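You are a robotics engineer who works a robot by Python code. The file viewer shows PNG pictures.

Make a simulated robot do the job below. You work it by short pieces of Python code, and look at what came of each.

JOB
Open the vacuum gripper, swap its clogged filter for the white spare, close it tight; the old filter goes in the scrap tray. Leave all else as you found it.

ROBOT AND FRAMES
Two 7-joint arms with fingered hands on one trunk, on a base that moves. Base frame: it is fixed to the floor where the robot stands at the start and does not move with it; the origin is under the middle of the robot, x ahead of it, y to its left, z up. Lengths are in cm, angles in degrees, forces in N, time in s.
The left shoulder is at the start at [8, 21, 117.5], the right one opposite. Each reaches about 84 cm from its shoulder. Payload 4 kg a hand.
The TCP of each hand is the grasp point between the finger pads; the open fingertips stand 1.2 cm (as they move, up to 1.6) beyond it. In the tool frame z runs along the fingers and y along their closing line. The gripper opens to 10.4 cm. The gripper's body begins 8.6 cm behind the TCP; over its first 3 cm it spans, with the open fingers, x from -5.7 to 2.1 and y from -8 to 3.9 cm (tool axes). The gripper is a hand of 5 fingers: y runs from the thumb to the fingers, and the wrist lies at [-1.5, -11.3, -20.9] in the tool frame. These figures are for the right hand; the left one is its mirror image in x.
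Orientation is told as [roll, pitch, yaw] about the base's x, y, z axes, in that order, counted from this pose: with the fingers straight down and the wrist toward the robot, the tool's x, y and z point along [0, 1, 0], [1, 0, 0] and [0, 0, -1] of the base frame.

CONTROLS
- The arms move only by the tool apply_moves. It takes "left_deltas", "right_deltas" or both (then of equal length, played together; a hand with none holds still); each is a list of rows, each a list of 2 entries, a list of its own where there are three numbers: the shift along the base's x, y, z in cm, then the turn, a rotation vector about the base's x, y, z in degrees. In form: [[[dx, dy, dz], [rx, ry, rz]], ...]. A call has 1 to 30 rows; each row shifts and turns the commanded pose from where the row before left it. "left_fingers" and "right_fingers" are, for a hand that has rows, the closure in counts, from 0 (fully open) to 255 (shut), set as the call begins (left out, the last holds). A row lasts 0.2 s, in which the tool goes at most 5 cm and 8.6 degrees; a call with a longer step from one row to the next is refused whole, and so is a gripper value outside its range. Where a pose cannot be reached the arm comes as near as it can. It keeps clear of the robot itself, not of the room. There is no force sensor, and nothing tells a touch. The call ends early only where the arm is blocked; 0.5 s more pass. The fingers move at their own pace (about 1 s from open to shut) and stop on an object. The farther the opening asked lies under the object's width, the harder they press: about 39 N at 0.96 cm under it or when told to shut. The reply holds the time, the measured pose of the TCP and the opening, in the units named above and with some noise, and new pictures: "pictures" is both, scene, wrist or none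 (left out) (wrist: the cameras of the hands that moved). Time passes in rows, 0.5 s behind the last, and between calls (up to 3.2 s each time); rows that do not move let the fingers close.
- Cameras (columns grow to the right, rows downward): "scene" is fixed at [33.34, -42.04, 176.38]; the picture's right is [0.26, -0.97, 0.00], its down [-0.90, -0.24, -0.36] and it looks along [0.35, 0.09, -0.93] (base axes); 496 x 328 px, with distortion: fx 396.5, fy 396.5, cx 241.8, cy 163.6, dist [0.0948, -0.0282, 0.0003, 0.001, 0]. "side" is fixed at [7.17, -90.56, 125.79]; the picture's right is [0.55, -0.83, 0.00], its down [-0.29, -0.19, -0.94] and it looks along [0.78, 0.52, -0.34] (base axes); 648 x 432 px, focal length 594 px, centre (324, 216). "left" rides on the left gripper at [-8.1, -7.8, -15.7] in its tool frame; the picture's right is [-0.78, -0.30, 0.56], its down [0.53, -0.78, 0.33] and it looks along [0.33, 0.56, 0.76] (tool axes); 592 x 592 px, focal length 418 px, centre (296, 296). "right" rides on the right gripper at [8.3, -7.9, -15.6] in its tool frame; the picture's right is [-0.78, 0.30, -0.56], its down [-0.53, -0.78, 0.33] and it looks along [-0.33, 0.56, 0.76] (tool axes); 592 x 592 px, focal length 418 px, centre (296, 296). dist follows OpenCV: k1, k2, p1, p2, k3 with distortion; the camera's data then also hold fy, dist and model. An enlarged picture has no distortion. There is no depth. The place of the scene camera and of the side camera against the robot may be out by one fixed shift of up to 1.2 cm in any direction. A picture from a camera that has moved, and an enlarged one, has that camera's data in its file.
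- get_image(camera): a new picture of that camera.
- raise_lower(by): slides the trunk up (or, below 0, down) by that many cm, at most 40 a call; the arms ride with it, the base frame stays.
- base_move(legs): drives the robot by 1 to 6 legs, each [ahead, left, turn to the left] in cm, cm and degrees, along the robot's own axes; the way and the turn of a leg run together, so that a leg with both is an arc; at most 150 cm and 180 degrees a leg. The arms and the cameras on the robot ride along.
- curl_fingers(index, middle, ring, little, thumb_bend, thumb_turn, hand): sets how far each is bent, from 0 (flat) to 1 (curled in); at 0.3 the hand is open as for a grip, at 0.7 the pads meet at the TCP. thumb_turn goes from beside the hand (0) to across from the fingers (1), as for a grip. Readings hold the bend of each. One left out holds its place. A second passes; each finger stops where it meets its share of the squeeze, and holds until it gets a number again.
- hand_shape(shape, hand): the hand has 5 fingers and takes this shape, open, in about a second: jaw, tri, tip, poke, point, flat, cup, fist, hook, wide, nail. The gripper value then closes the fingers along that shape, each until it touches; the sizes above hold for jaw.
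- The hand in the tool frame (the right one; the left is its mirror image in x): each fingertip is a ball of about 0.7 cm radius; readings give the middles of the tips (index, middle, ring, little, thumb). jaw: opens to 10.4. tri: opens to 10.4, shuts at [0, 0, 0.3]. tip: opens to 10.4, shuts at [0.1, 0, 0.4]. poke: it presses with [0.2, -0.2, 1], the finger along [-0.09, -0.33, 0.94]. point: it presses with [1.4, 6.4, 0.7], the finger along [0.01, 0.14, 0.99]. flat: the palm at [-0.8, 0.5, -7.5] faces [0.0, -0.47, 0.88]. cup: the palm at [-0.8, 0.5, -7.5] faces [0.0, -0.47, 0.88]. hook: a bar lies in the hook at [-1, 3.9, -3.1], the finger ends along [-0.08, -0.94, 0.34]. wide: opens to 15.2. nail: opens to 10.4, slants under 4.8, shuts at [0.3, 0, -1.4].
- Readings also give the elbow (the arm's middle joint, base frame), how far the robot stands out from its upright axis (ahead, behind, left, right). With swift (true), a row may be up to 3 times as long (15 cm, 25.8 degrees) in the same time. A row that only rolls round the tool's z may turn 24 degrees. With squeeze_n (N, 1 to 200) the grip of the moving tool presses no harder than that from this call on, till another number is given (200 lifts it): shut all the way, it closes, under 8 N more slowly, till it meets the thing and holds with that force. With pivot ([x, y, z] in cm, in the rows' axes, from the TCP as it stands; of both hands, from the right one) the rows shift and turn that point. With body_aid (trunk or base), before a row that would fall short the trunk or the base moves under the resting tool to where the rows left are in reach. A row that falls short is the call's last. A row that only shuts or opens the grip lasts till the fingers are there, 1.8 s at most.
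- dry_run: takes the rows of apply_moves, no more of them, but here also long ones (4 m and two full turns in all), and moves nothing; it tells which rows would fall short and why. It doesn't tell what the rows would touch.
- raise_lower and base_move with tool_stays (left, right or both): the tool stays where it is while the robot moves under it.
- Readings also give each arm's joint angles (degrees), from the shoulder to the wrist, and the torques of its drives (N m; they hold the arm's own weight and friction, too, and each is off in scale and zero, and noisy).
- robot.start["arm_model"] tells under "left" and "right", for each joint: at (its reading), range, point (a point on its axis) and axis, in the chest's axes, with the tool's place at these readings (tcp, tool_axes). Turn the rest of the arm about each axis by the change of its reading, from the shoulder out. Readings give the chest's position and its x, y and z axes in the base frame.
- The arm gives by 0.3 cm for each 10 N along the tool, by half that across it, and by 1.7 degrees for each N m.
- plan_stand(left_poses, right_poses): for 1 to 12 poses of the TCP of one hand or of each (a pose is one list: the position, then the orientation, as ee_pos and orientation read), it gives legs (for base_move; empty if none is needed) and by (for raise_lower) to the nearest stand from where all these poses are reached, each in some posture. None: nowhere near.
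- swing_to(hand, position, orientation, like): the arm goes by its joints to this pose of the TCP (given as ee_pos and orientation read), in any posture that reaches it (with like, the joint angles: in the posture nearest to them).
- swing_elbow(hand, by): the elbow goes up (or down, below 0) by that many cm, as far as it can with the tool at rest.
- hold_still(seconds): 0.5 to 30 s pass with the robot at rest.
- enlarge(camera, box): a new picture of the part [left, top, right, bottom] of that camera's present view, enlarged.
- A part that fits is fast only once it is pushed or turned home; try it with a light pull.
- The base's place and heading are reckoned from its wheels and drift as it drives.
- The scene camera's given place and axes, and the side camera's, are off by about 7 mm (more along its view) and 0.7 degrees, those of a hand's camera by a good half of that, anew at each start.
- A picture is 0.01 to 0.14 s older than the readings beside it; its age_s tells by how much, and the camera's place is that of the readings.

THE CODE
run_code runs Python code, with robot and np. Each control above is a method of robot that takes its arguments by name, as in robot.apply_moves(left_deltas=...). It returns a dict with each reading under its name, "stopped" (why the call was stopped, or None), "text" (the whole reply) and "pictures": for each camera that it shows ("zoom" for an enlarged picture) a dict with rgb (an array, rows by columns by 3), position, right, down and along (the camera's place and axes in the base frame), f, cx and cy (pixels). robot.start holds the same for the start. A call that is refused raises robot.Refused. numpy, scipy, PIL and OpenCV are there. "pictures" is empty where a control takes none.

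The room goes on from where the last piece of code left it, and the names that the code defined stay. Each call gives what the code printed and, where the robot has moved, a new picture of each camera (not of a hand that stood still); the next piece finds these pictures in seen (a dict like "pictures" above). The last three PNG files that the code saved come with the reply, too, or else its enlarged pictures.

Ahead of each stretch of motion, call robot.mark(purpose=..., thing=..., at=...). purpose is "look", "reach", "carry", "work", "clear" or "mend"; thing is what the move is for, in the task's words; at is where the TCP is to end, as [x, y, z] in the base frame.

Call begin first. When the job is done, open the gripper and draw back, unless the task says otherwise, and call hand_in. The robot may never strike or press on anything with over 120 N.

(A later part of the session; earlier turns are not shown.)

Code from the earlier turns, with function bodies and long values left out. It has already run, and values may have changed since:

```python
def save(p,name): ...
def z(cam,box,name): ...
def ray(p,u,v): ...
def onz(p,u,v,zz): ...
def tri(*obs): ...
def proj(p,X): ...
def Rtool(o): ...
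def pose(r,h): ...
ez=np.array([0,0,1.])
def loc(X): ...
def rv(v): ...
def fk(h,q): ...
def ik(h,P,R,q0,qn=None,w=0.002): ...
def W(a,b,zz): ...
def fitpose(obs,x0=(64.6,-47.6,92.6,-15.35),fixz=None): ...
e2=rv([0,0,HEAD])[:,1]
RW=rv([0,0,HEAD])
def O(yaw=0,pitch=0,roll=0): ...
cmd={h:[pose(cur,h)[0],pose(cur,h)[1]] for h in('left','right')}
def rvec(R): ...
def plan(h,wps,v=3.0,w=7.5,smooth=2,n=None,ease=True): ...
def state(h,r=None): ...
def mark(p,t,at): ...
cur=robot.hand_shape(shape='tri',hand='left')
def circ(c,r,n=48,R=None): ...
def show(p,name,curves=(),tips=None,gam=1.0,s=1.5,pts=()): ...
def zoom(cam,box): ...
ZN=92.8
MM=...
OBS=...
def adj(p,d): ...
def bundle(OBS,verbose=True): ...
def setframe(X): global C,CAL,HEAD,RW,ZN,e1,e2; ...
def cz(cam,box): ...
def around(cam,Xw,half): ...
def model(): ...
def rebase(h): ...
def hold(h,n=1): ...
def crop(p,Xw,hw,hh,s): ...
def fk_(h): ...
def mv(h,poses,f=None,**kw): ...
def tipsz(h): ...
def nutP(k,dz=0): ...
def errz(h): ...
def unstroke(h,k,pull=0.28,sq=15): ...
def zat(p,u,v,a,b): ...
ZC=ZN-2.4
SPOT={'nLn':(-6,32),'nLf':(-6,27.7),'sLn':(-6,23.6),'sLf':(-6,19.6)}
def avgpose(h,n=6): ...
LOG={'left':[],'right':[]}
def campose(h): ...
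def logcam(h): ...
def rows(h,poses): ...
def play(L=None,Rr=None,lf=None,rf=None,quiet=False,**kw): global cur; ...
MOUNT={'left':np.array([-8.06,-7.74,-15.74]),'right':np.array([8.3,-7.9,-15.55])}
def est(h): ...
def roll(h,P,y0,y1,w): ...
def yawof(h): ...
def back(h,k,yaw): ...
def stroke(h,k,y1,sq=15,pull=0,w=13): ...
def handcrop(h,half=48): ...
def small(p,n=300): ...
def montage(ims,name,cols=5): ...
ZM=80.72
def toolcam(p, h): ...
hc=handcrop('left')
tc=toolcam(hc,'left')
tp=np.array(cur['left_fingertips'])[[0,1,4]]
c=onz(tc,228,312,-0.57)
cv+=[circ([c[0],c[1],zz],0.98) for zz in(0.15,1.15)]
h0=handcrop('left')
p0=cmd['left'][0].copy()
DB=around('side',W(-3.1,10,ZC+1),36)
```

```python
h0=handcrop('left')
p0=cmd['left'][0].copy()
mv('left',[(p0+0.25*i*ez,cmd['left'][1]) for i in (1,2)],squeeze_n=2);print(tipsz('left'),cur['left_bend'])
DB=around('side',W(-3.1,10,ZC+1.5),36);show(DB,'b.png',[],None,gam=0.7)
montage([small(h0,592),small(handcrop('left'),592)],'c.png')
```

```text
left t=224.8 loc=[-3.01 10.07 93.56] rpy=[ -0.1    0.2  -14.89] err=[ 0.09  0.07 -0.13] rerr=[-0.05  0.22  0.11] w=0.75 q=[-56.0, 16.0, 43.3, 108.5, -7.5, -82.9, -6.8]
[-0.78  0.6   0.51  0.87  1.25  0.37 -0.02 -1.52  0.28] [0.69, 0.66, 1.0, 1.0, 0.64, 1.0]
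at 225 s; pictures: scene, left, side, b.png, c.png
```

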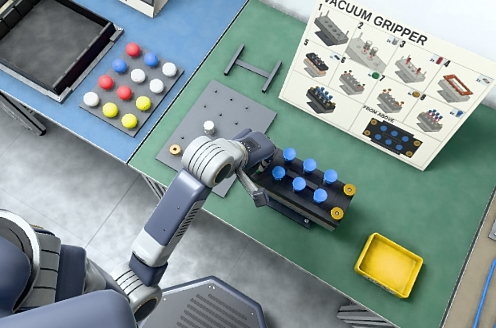

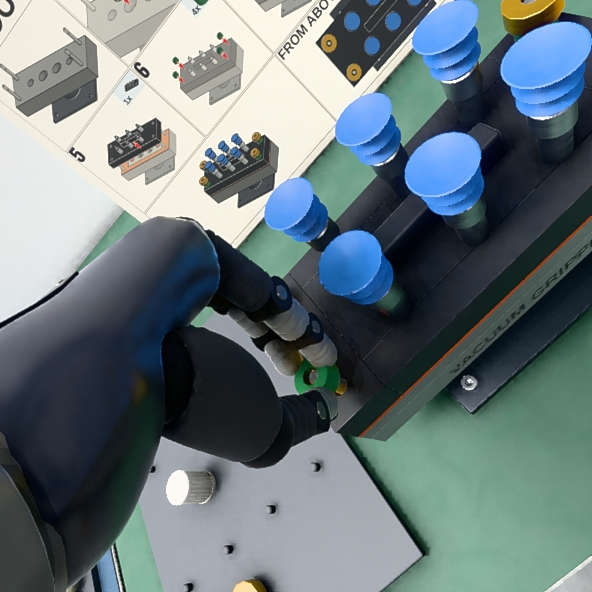

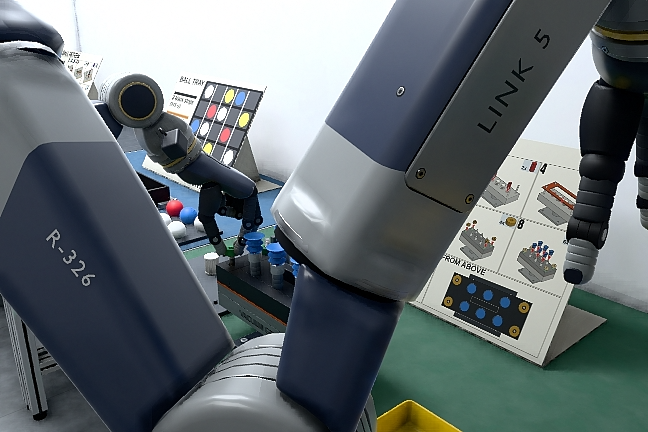

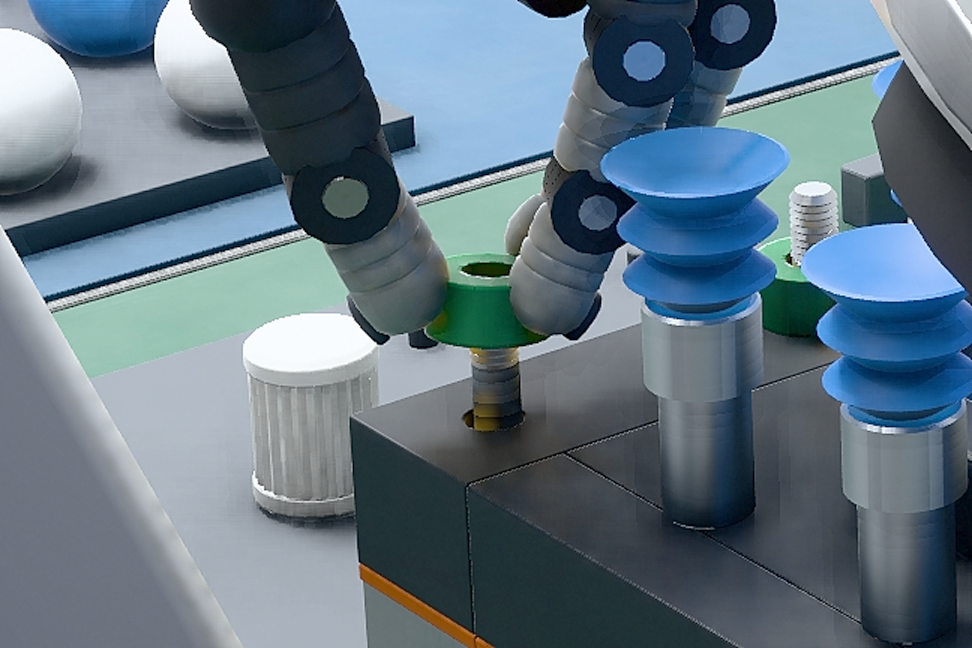

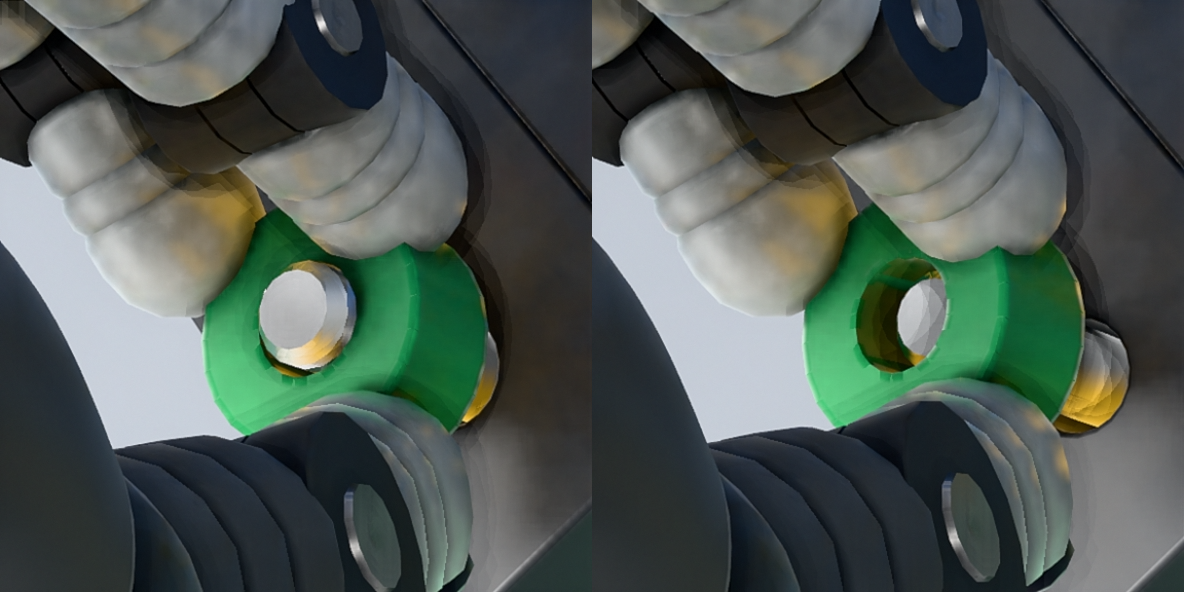

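```python
h0=handcrop('left')
cur=robot.curl_fingers(index=0.67,middle=0.67,thumb_bend=0.65,hand='left');print(tipsz('left'),cur['left_bend'],cur['left_shape'],cur['left_grip_width'],state('left'))
DB=around('side',W(-3.1,10,ZC+1.5),36);show(DB,'b.png',[],None,gam=0.7)
montage([small(h0,592),small(handcrop('left'),592)],'c.png')
```

```text
[-0.97  0.86  0.52  0.88  1.06  0.39  0.   -1.64  0.32] [0.66, 0.67, 1.0, 1.0, 0.64, 1.0] fingers 1.2 left t=226.5 loc=[-3.12 10.15 93.63] rpy=[ -0.1    0.2  -14.89] err=[-0.02  0.15 -0.06] rerr=[-0.05  0.22  0.11] w=1.2 q=[-56.0, 16.1, 43.3, 108.4, -7.6, -83.0, -6.9]
at 227 s; pictures: scene, left, side, b.png, c.png
```

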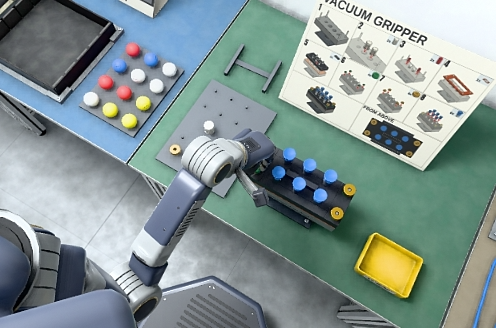

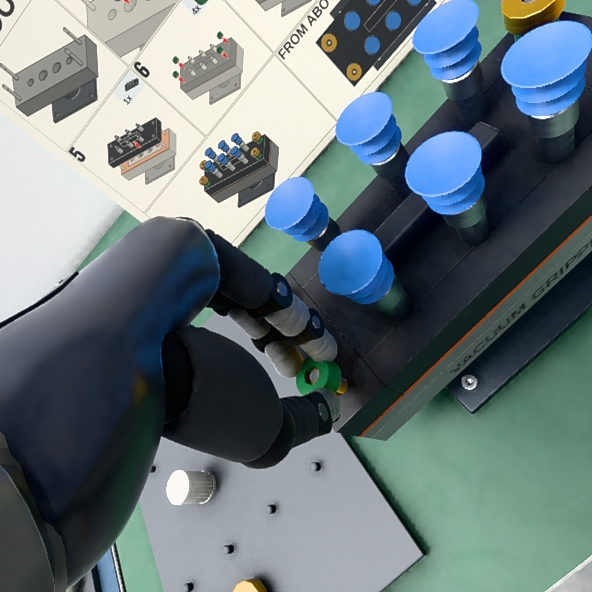

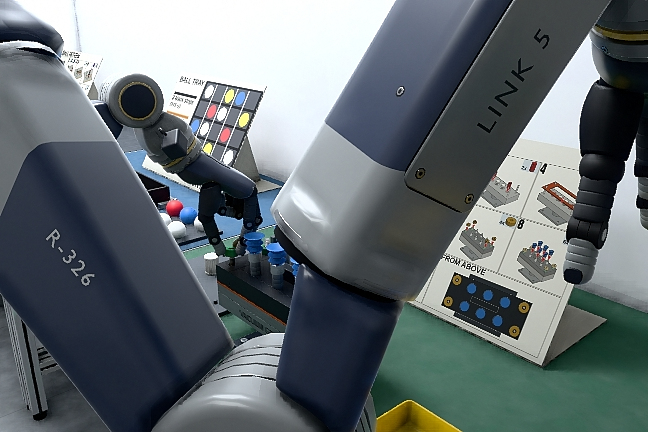

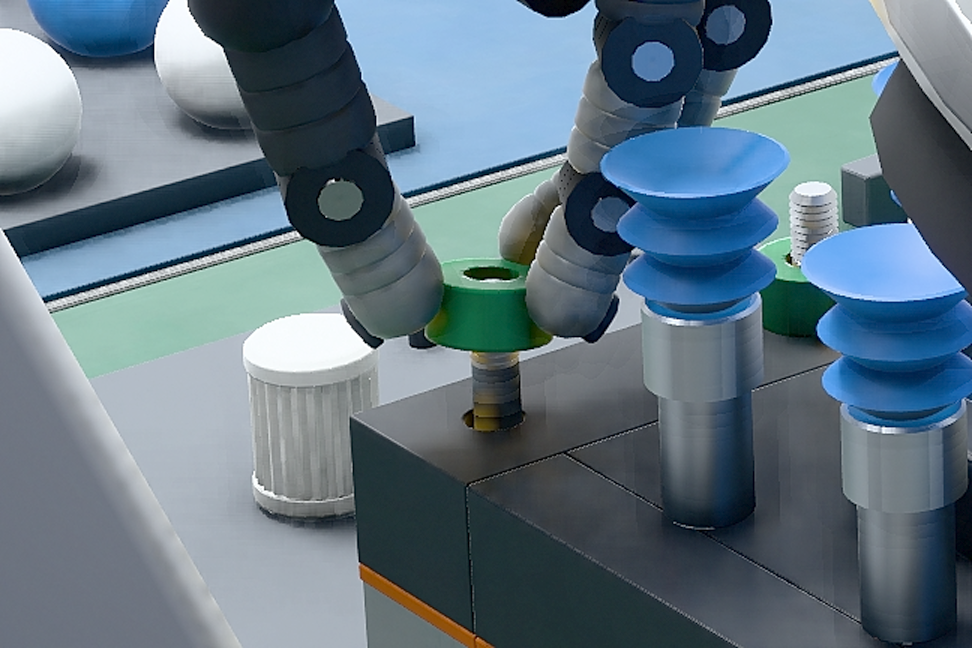

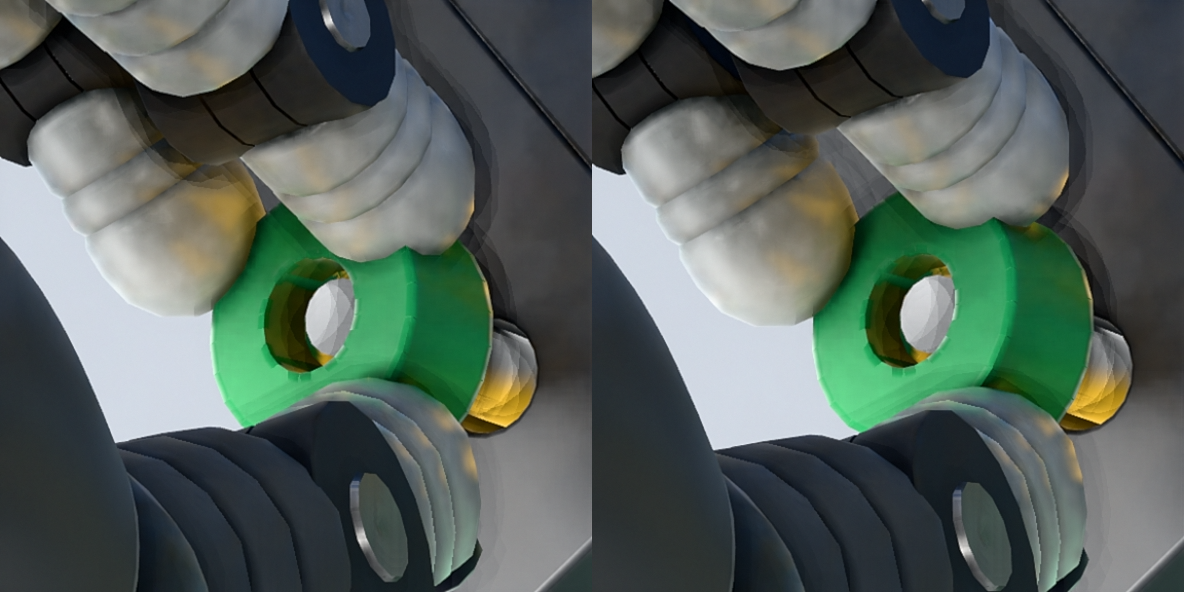

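```python
def chain(h,*segs):
    keep=cmd[h];ps=[]
    for wps,kw in segs:
        ps+=plan(h,wps,**kw);cmd[h]=list(ps[-1])
    cmd[h]=keep;return ps
h0=handcrop('left')
p0=cmd['left'][0].copy();tg=W(*SPOT['sLn'],ZM+1.32)
mv('left',chain('left',([(p0+1.0*ez,None)],dict(v=0.5,ease=False)),([(p0+1.7*ez+0.8*e2,None),(W(-5,18,94),O(-5)),(W(*SPOT['sLn'],86),O(0)),(tg+0.7*ez,None)],dict(v=2.6)),([(tg,None)],dict(v=0.4,ease=False))))
print(tipsz('left'))
montage([small(h0,592),small(handcrop('left'),592)],'c.png')
```

```text
left t=229.6 loc=[-5.99 23.79 82.14] rpy=[-0.2  -0.2  -0.09] err=[0.02 0.19 0.1 ] rerr=[-0.2  -0.2  -0.09] w=1.09 q=[-54.1, -11.5, 49.2, 103.1, 5.0, -58.4, 6.5]
[-0.97  0.9   0.45  0.98  1.06  0.41 -0.1  -1.58  0.26]
at 230 s; pictures: scene, left, side, c.png
```

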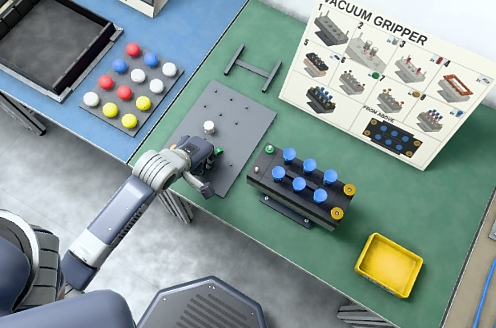

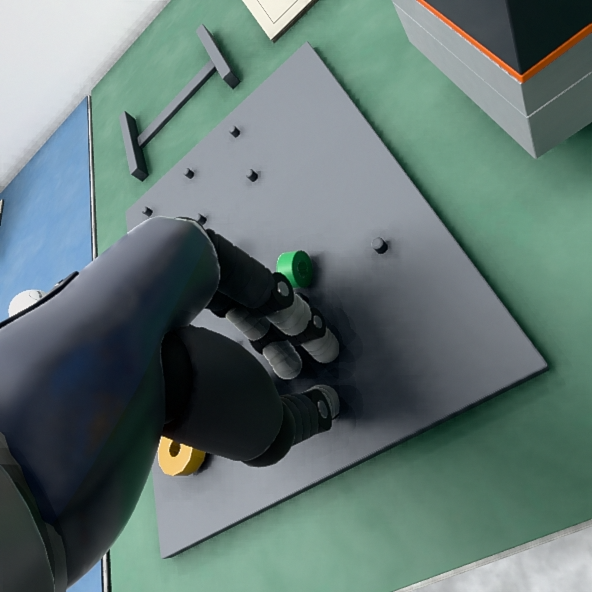

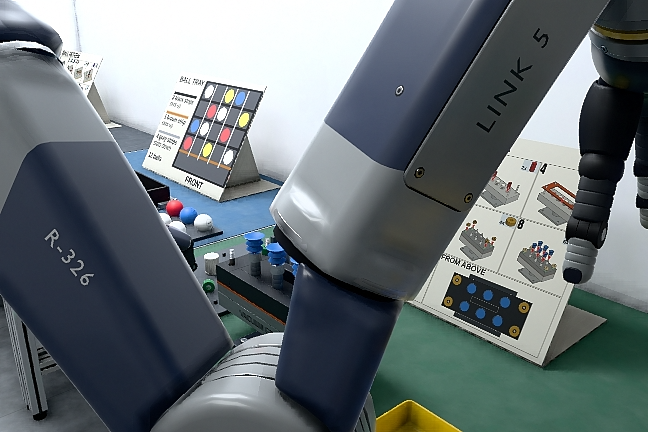

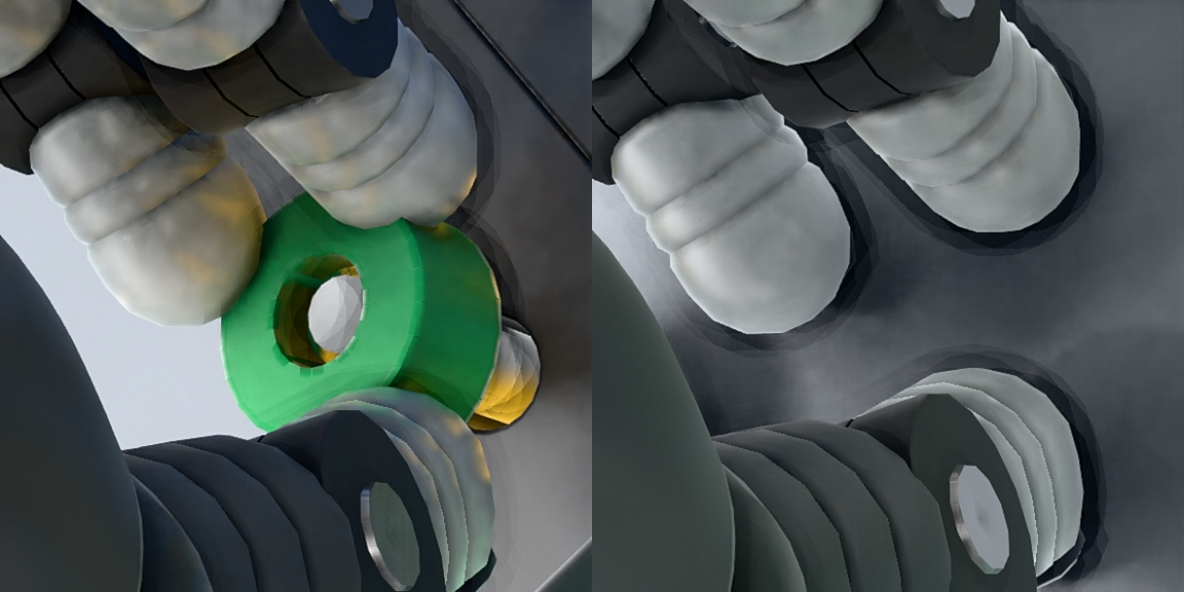

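```python
A1=cz('left',[245,220,345,320]);save(A1,'a.png')
A2=cz('scene',[178,125,261,180]);save(A2,'b.png')
A3=cz('side',[155,250,263,322]);save(A3,'c.png')
```

```text
at 230 s; pictures: a.png, b.png, c.png
```

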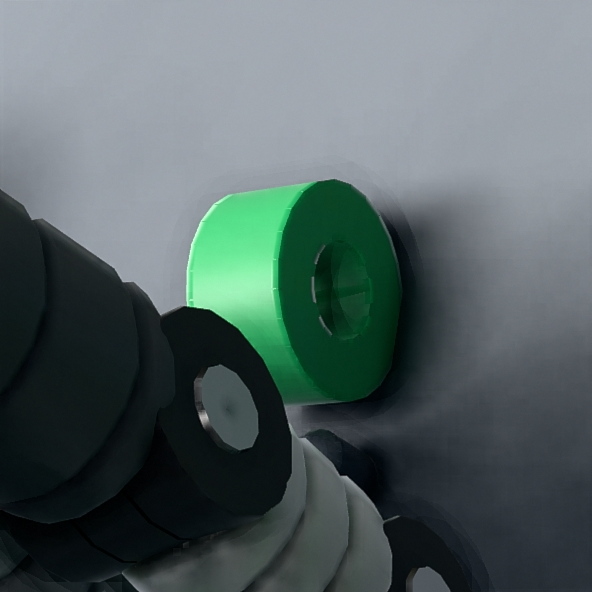

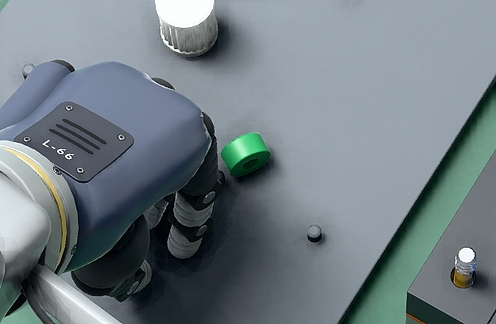

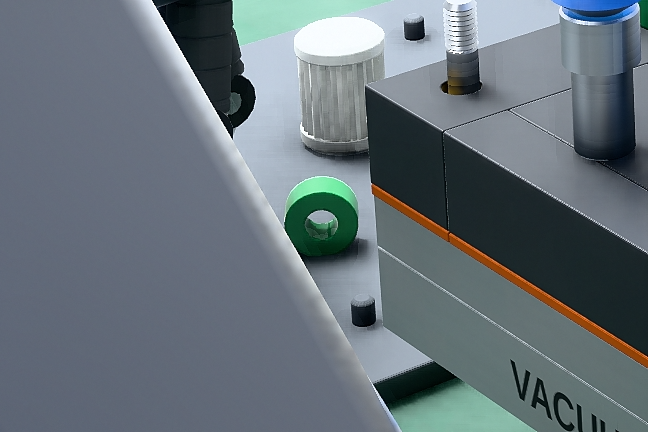

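```python
F,e=tri((A1,343,291),(A3,321,225),(A2,255,163));print(loc(F),e)
F2,e=tri((A3,321,225),(A2,255,163));print(loc(F2),e)
def ringcurves(c,ang,r=0.98,th=1.0):
    ax=RW@np.array([np.cos(np.radians(ang)),np.sin(np.radians(ang)),0]);Rr=np.stack([np.cross(ez,ax),ez,ax],1)
    return [circ(c,r,R=Rr),circ(c,0.45,R=Rr),circ(c+th*ax,r,R=Rr)],ax
cv,ax=ringcurves(F2,52)
show(A1,'a.png',cv,s=1);show(A2,'b.png',cv,s=2);show(A3,'c.png',cv,s=1.5)
```

```text
[-0.36 21.94 81.64] [0.04, 0.13, 0.12]
[-0.38 21.92 81.63] [0.13, 0.13]
at 230 s; pictures: a.png, b.png, c.png
```

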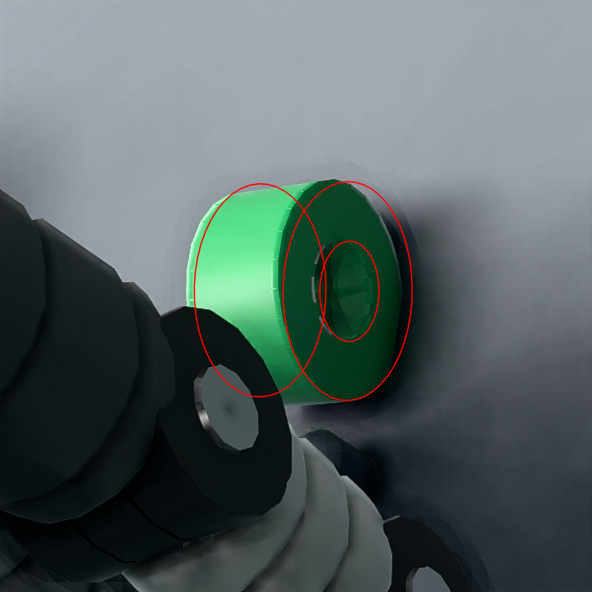

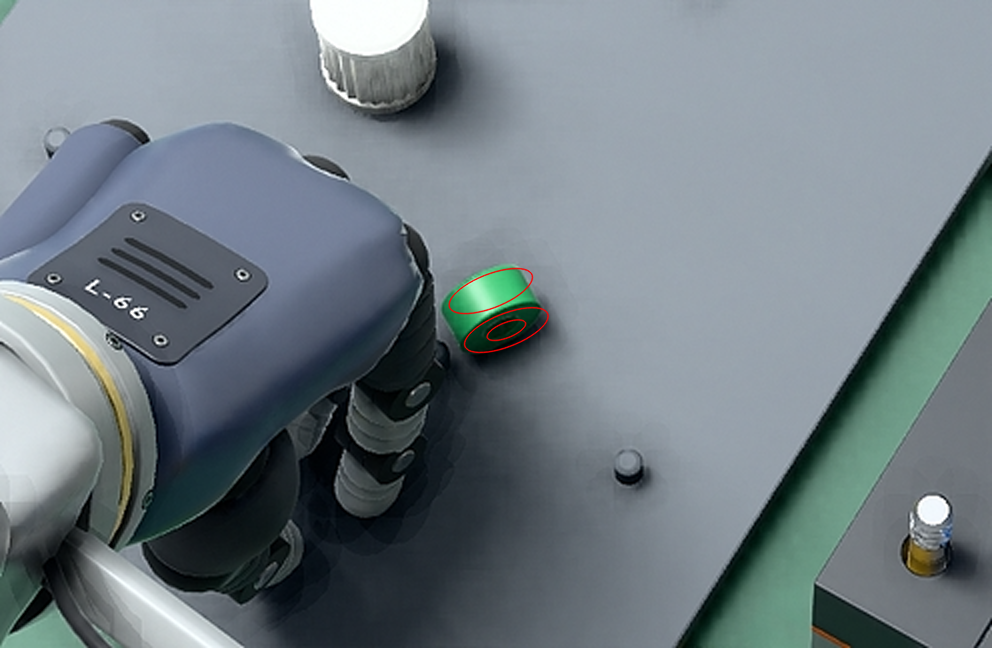

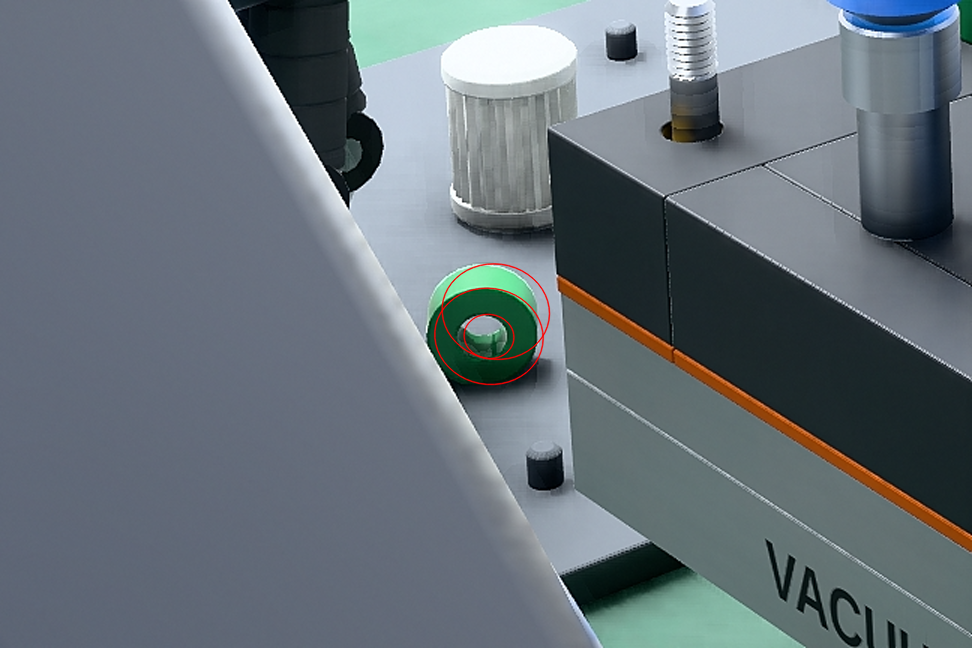

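```python
ax=np.array([np.cos(np.radians(60)),np.sin(np.radians(60))]);Fc=np.array([-0.45,21.98]);tipoff=np.array([1.06,0.93])
s0=Fc-1.7*ax-tipoff;s1=Fc+0.85*ax-tipoff
mark('mend','fallen spacer: tip it flat',W(*s1,82.92))
mv('left',chain('left',([(W(-5.8,22,83.2),None),(W(-4,19.2,83.1),None),(W(*s0,82.92),None)],dict(v=1.8)),([(W(*s1,82.92),None)],dict(v=0.45,ease=False))))
A1=cz('left',[245,290,385,430]);save(A1,'a.png')
A2=cz('scene',[178,125,261,180]);save(A2,'b.png')
A3=cz('side',[155,250,263,322]);save(A3,'c.png')
```

```text
left t=232.3 loc=[-0.98 21.78 82.81] rpy=[-0.2   0.   -0.19] err=[ 0.1  -0.01 -0.11] rerr=[-0.2   0.   -0.19] w=1.09 q=[-49.4, 4.8, 51.4, 95.7, -1.3, -61.6, -3.7]
at 232 s; pictures: scene, left, side, a.png, b.png, c.png
```

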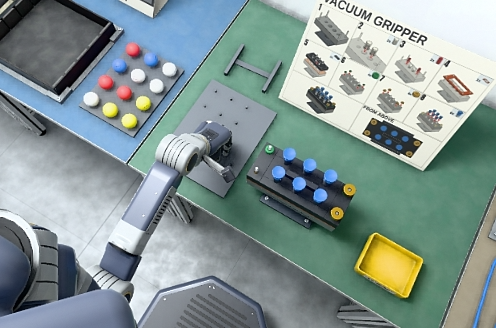

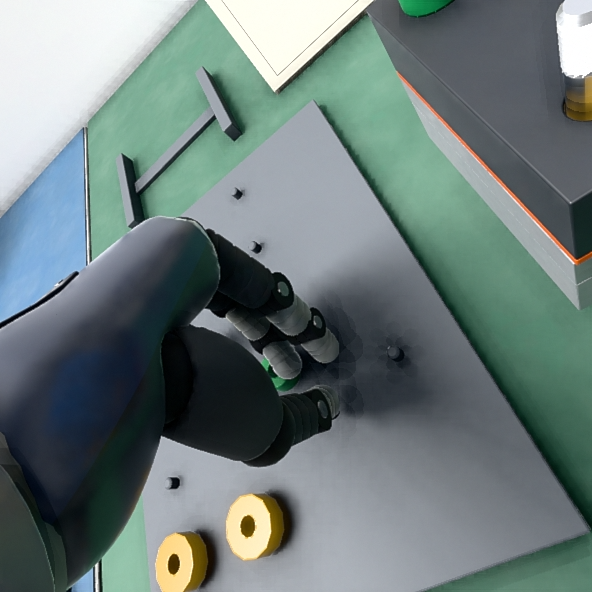

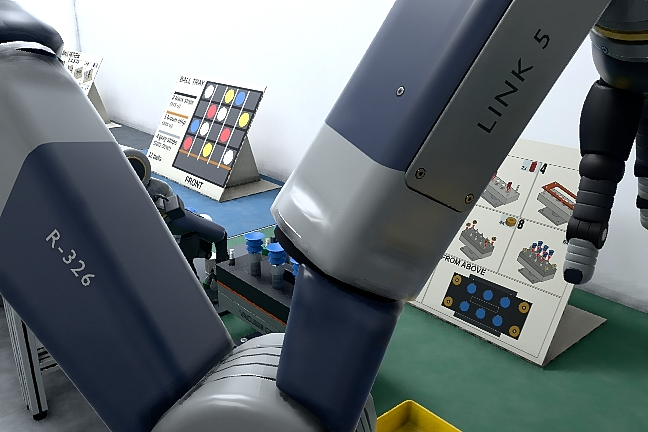

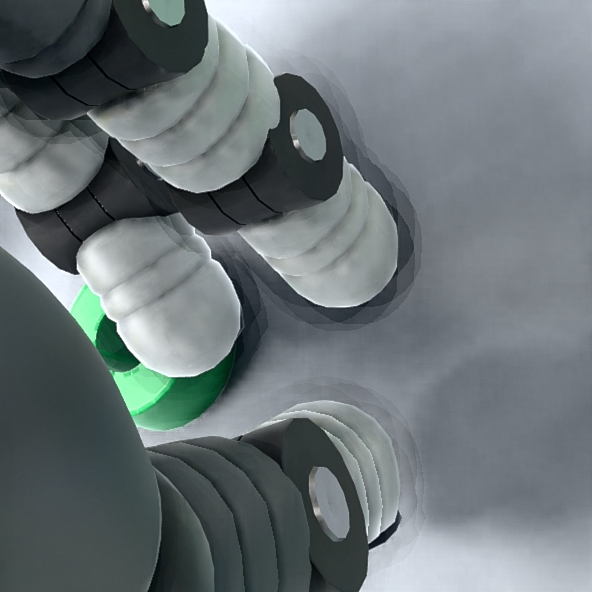

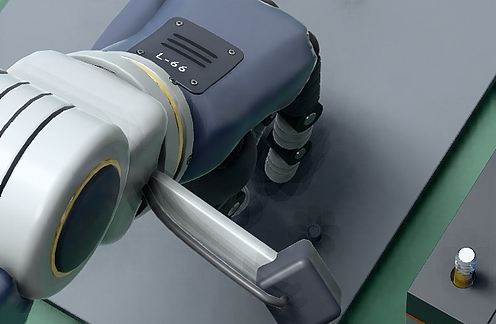

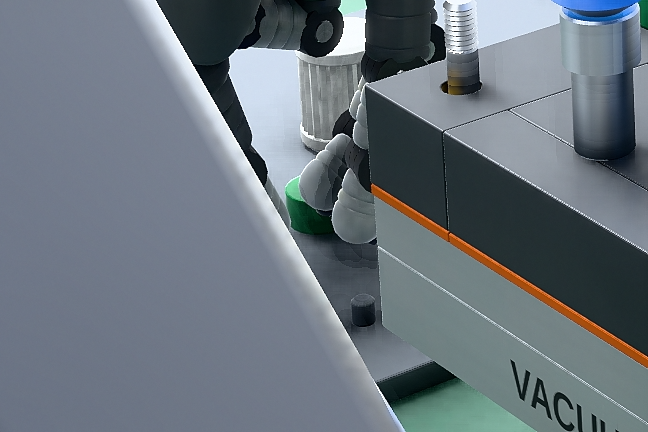

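```python
rebase('right');print(state('right'))
tg=W(-3.1,-10,99.5)
psR=plan('right',[(W(-4,-16,104),O(-40)),(tg,O(-58))],v=3.6)
pl=cmd['left'][0]
psL=plan('left',[(pl+5*ez,None),(W(-4,27,99),O(0))],v=2.2)
d=robot.dry_run(right_deltas=rows('right',psR+[(W(-3.1,-10,93.1),O(-62))]+[(W(-3.1,-10,93.1),O(y)) for y in(-30,0,36)]+[(W(3.1,-10,93.1),O(y)) for y in(-47,0,49)]));print(d['text'])
```

```text
right t=232.3 loc=[ -8.34 -43.2  112.62] rpy=[0.1  0.1  0.61] err=[0. 0. 0.] rerr=[0. 0. 0.] w=10.38 q=[64.4, 50.8, -15.9, 102.2, 45.8, -115.5, -17.5]
every row is in reach
right fingertips at the last pose, as now bent (base frame): [[69.0, -55.1, 92.9], [70.0, -56.4, 92.8], [70.9, -57.8, 93.2], [71.6, -59.2, 95.1], [59.6, -62.0, 93.0]]
at 232 s; pictures: scene, side
```

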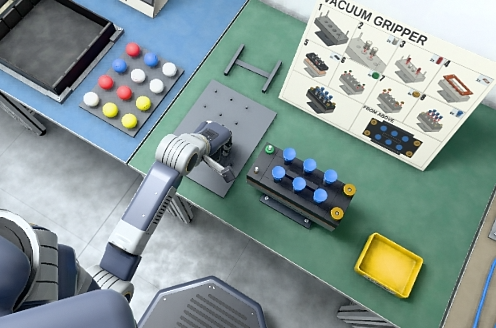

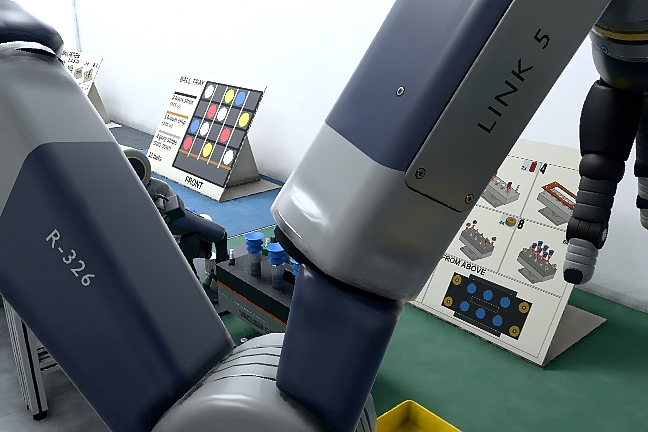

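```python
logcam('right')
mark('reach','near right nut of the vacuum gripper',tg)
cur=robot.hand_shape(shape='tri',hand='right')
play(L=psL,Rr=psR,rf=152);logcam('right');logcam('left')
print(tipsz('right'),cur['right_elbow'])
RA=around('right',W(0,-9,ZN+2),110);show(RA,'a.png',model(),'right',s=1.3)
RB=around('right',W(0,5,ZN+2),110);show(RB,'b.png',model(),None,s=1.3)
DC=around('side',W(-1,-10,ZN+3.5),60);show(DC,'c.png',model(),'right',gam=0.7)
```

```text
left t=237.1 loc=[-3.91 27.3  98.9 ] rpy=[-0.2  -0.1  -0.09] err=[ 0.09  0.3  -0.1 ] rerr=[-0.2  -0.1  -0.09] w=1.09 q=[-35.9, 23.0, 54.0, 118.0, -4.9, -96.5, -24.5]
right t=237.1 loc=[ -3.06 -10.08  99.61] rpy=[ -0.1   -0.2  -57.89] err=[ 0.03 -0.08  0.11] rerr=[-0.23 -0.03  0.11] w=4.19 q=[22.2, 76.2, -93.0, 99.7, 48.3, -115.5, 130.3]
[ 0.88  2.81  0.37 -0.92  2.82  0.4  -0.04 -2.9   0.3 ] [41.82, -74.13, 120.23]
at 237 s; pictures: scene, right, left, side, a.png, b.png, c.png
```

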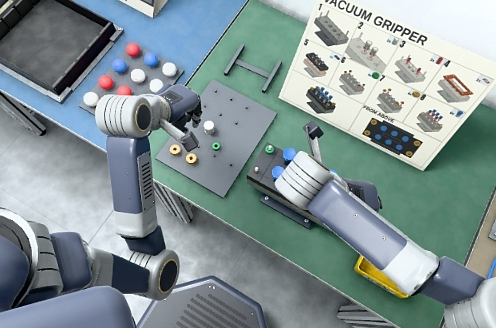

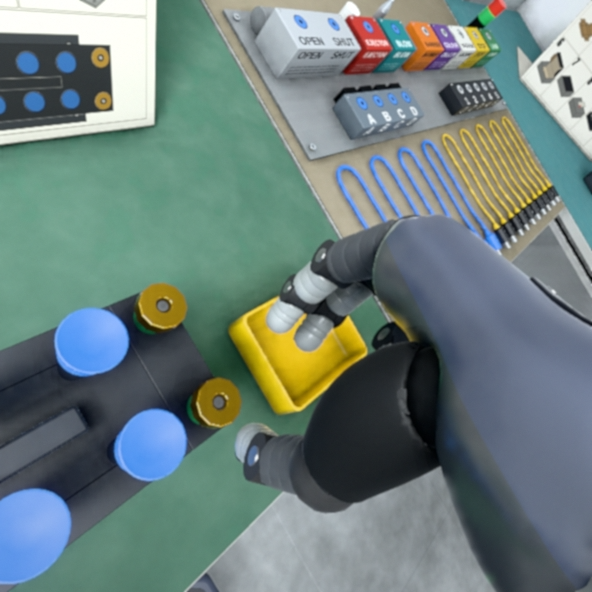

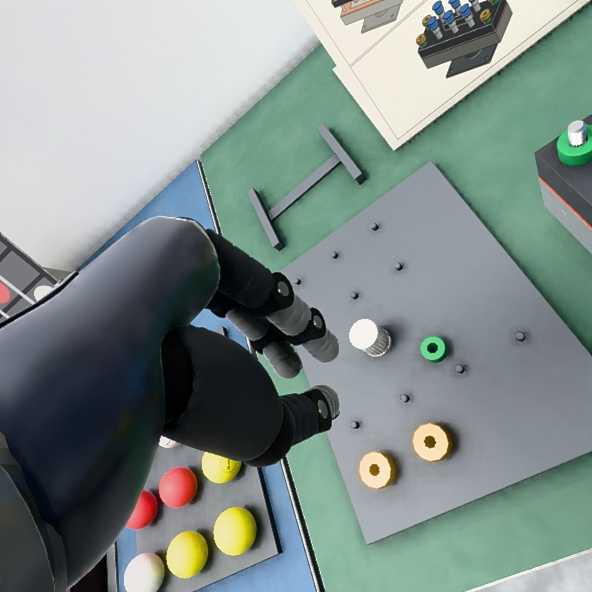

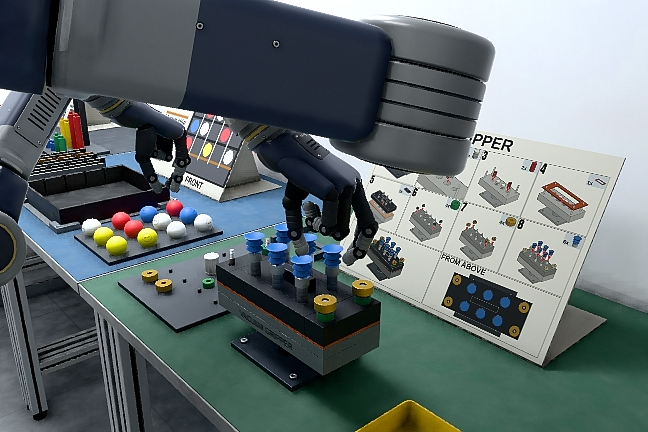

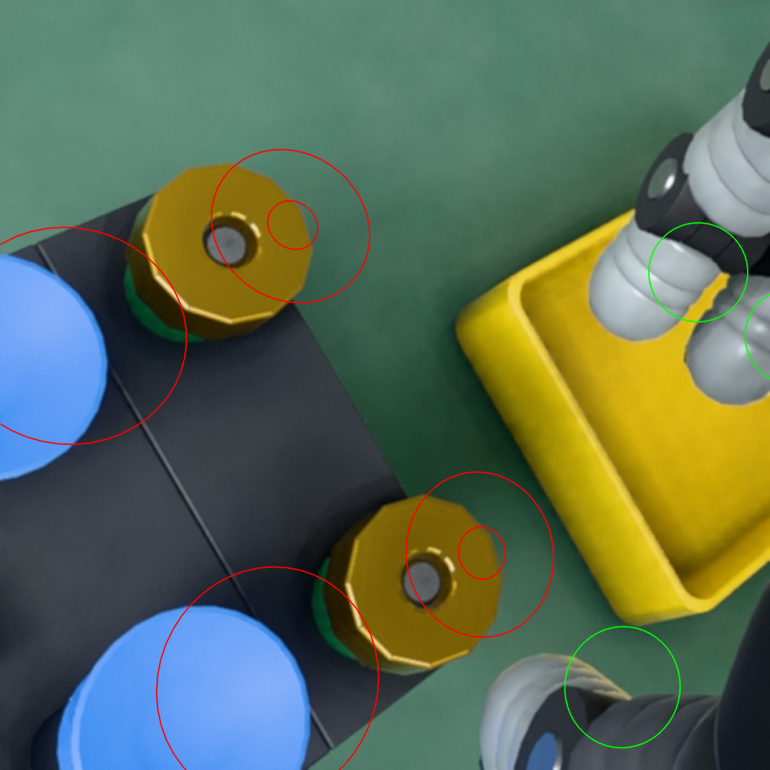

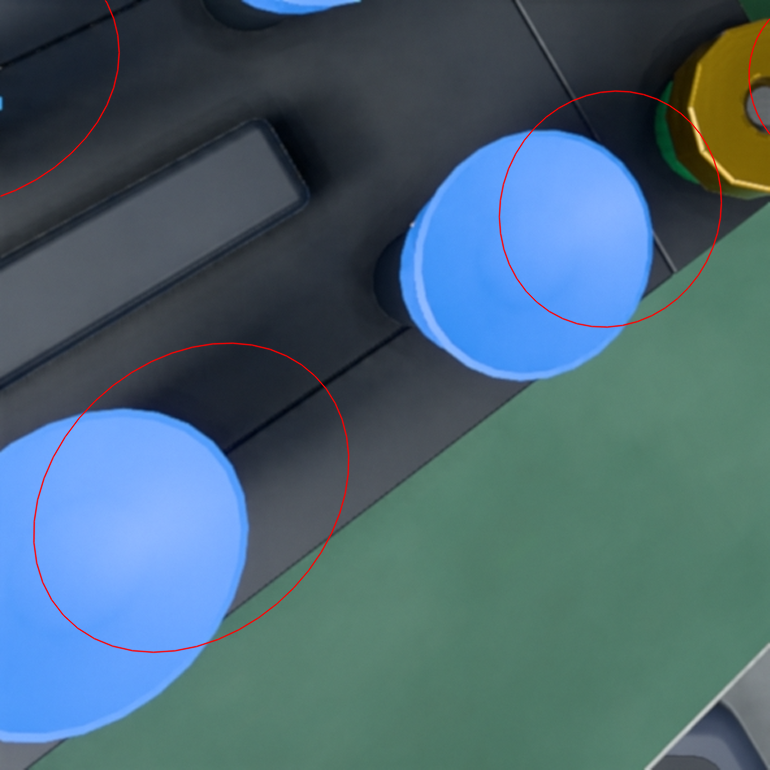

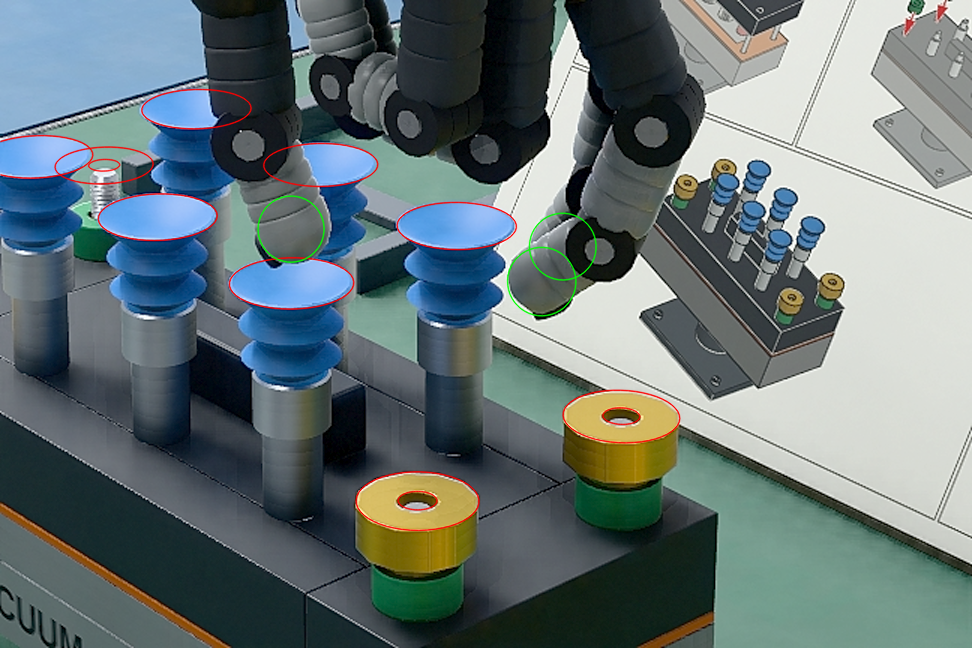

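```python
P,R=pose(cur,'right');T=[P+R@t for t in cur['right_fingertips']]
rawR=seen['right']
OBS2=OBS+[('right',RA['raw'],231/1.3,240/1.3,'m',MM['nRf'],1.5),('right',RA['raw'],427/1.3,578/1.3,'m',MM['nRn'],1.5),
 ('right',RB['raw'],533/1.3,254/1.3,'m',MM['c3'],2),('right',rawR,93,340,'m',MM['c6'],1),
 ('right',RA['raw'],640/1.3,290/1.3,'w',T[0],5),('right',RA['raw'],735/1.3,355/1.3,'w',T[1],5),('right',RA['raw'],548/1.3,718/1.3,'w',T[4],8),
 ('side',DC['raw'],291/1.5,229/1.5,'w',T[4],2),('side',DC['raw'],540/1.5,281/1.5,'w',T[1],2)]
X2,res=bundle(OBS2);print(res[-9:].T)
CAL['right']=X2[12:18]
RA=around('right',W(0,-7,ZN+2),150);show(RA,'a.png',model(),'right',s=1.5)
```

```text
pose [ 64.11 -48.35  93.28 -15.45   3.27  -0.  ] sd [0.04 0.03 0.04 0.13 0.02 0.  ] loc [-0.03 -0.   93.28]
[[-0.26  0.2  -0.32  0.57  0.01  0.17]
 [ 0.67 -0.34  0.77 -0.3   0.33  0.09]
 [ 0.14 -0.27 -0.67 -0.01  0.11 -0.13]
 [ 0.17 -0.09 -0.96 -0.35  0.28 -0.3 ]]
rms 0.5298153928454208
[[-0.25 -0.31  0.6  -0.32  0.04  0.82  0.54  0.07  0.67]
 [ 0.73  0.59 -1.53 -0.45  0.21  0.28  1.   -0.01  0.1 ]]
at 237 s; pictures: a.png
```

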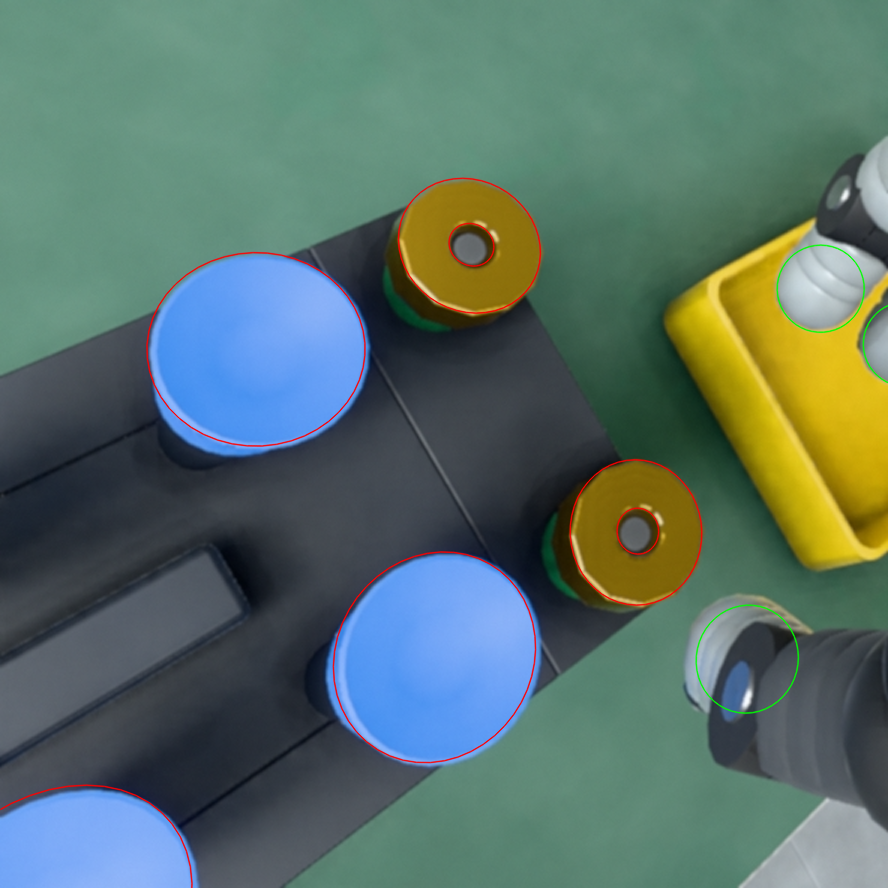

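```python
k='Rn';tg=nutP(k)
mv('right',plan('right',[(W(-3.1,-10,ZN+2),O(-59)),(tg,O(-60))],v=1.7),160);logcam('right');print(cur['right_elbow'])
RA=around('right',W(-3.1,-10,ZN),95);show(RA,'a.png',model(),'right',s=1.3)
DC=around('side',W(-3.1,-10,ZN+1),45);show(DC,'c.png',model(),'right',gam=0.7)
print(proj(adj(robot.get_image(camera='right')['pictures']['right'],CAL['right']),W(-3.1,-10,ZN)))
```

```text
right t=238.9 loc=[-3.13 -9.91 93.25] rpy=[ -0.3   -0.2  -59.79] err=[-0.03  0.08  0.16] rerr=[-0.33  0.16  0.21] w=3.91 q=[19.8, 77.9, -106.6, 94.7, 52.1, -103.4, 139.4]
[43.13, -73.18, 121.64]
[283.57 379.42]
at 239 s; pictures: scene, right, side, a.png, c.png
```

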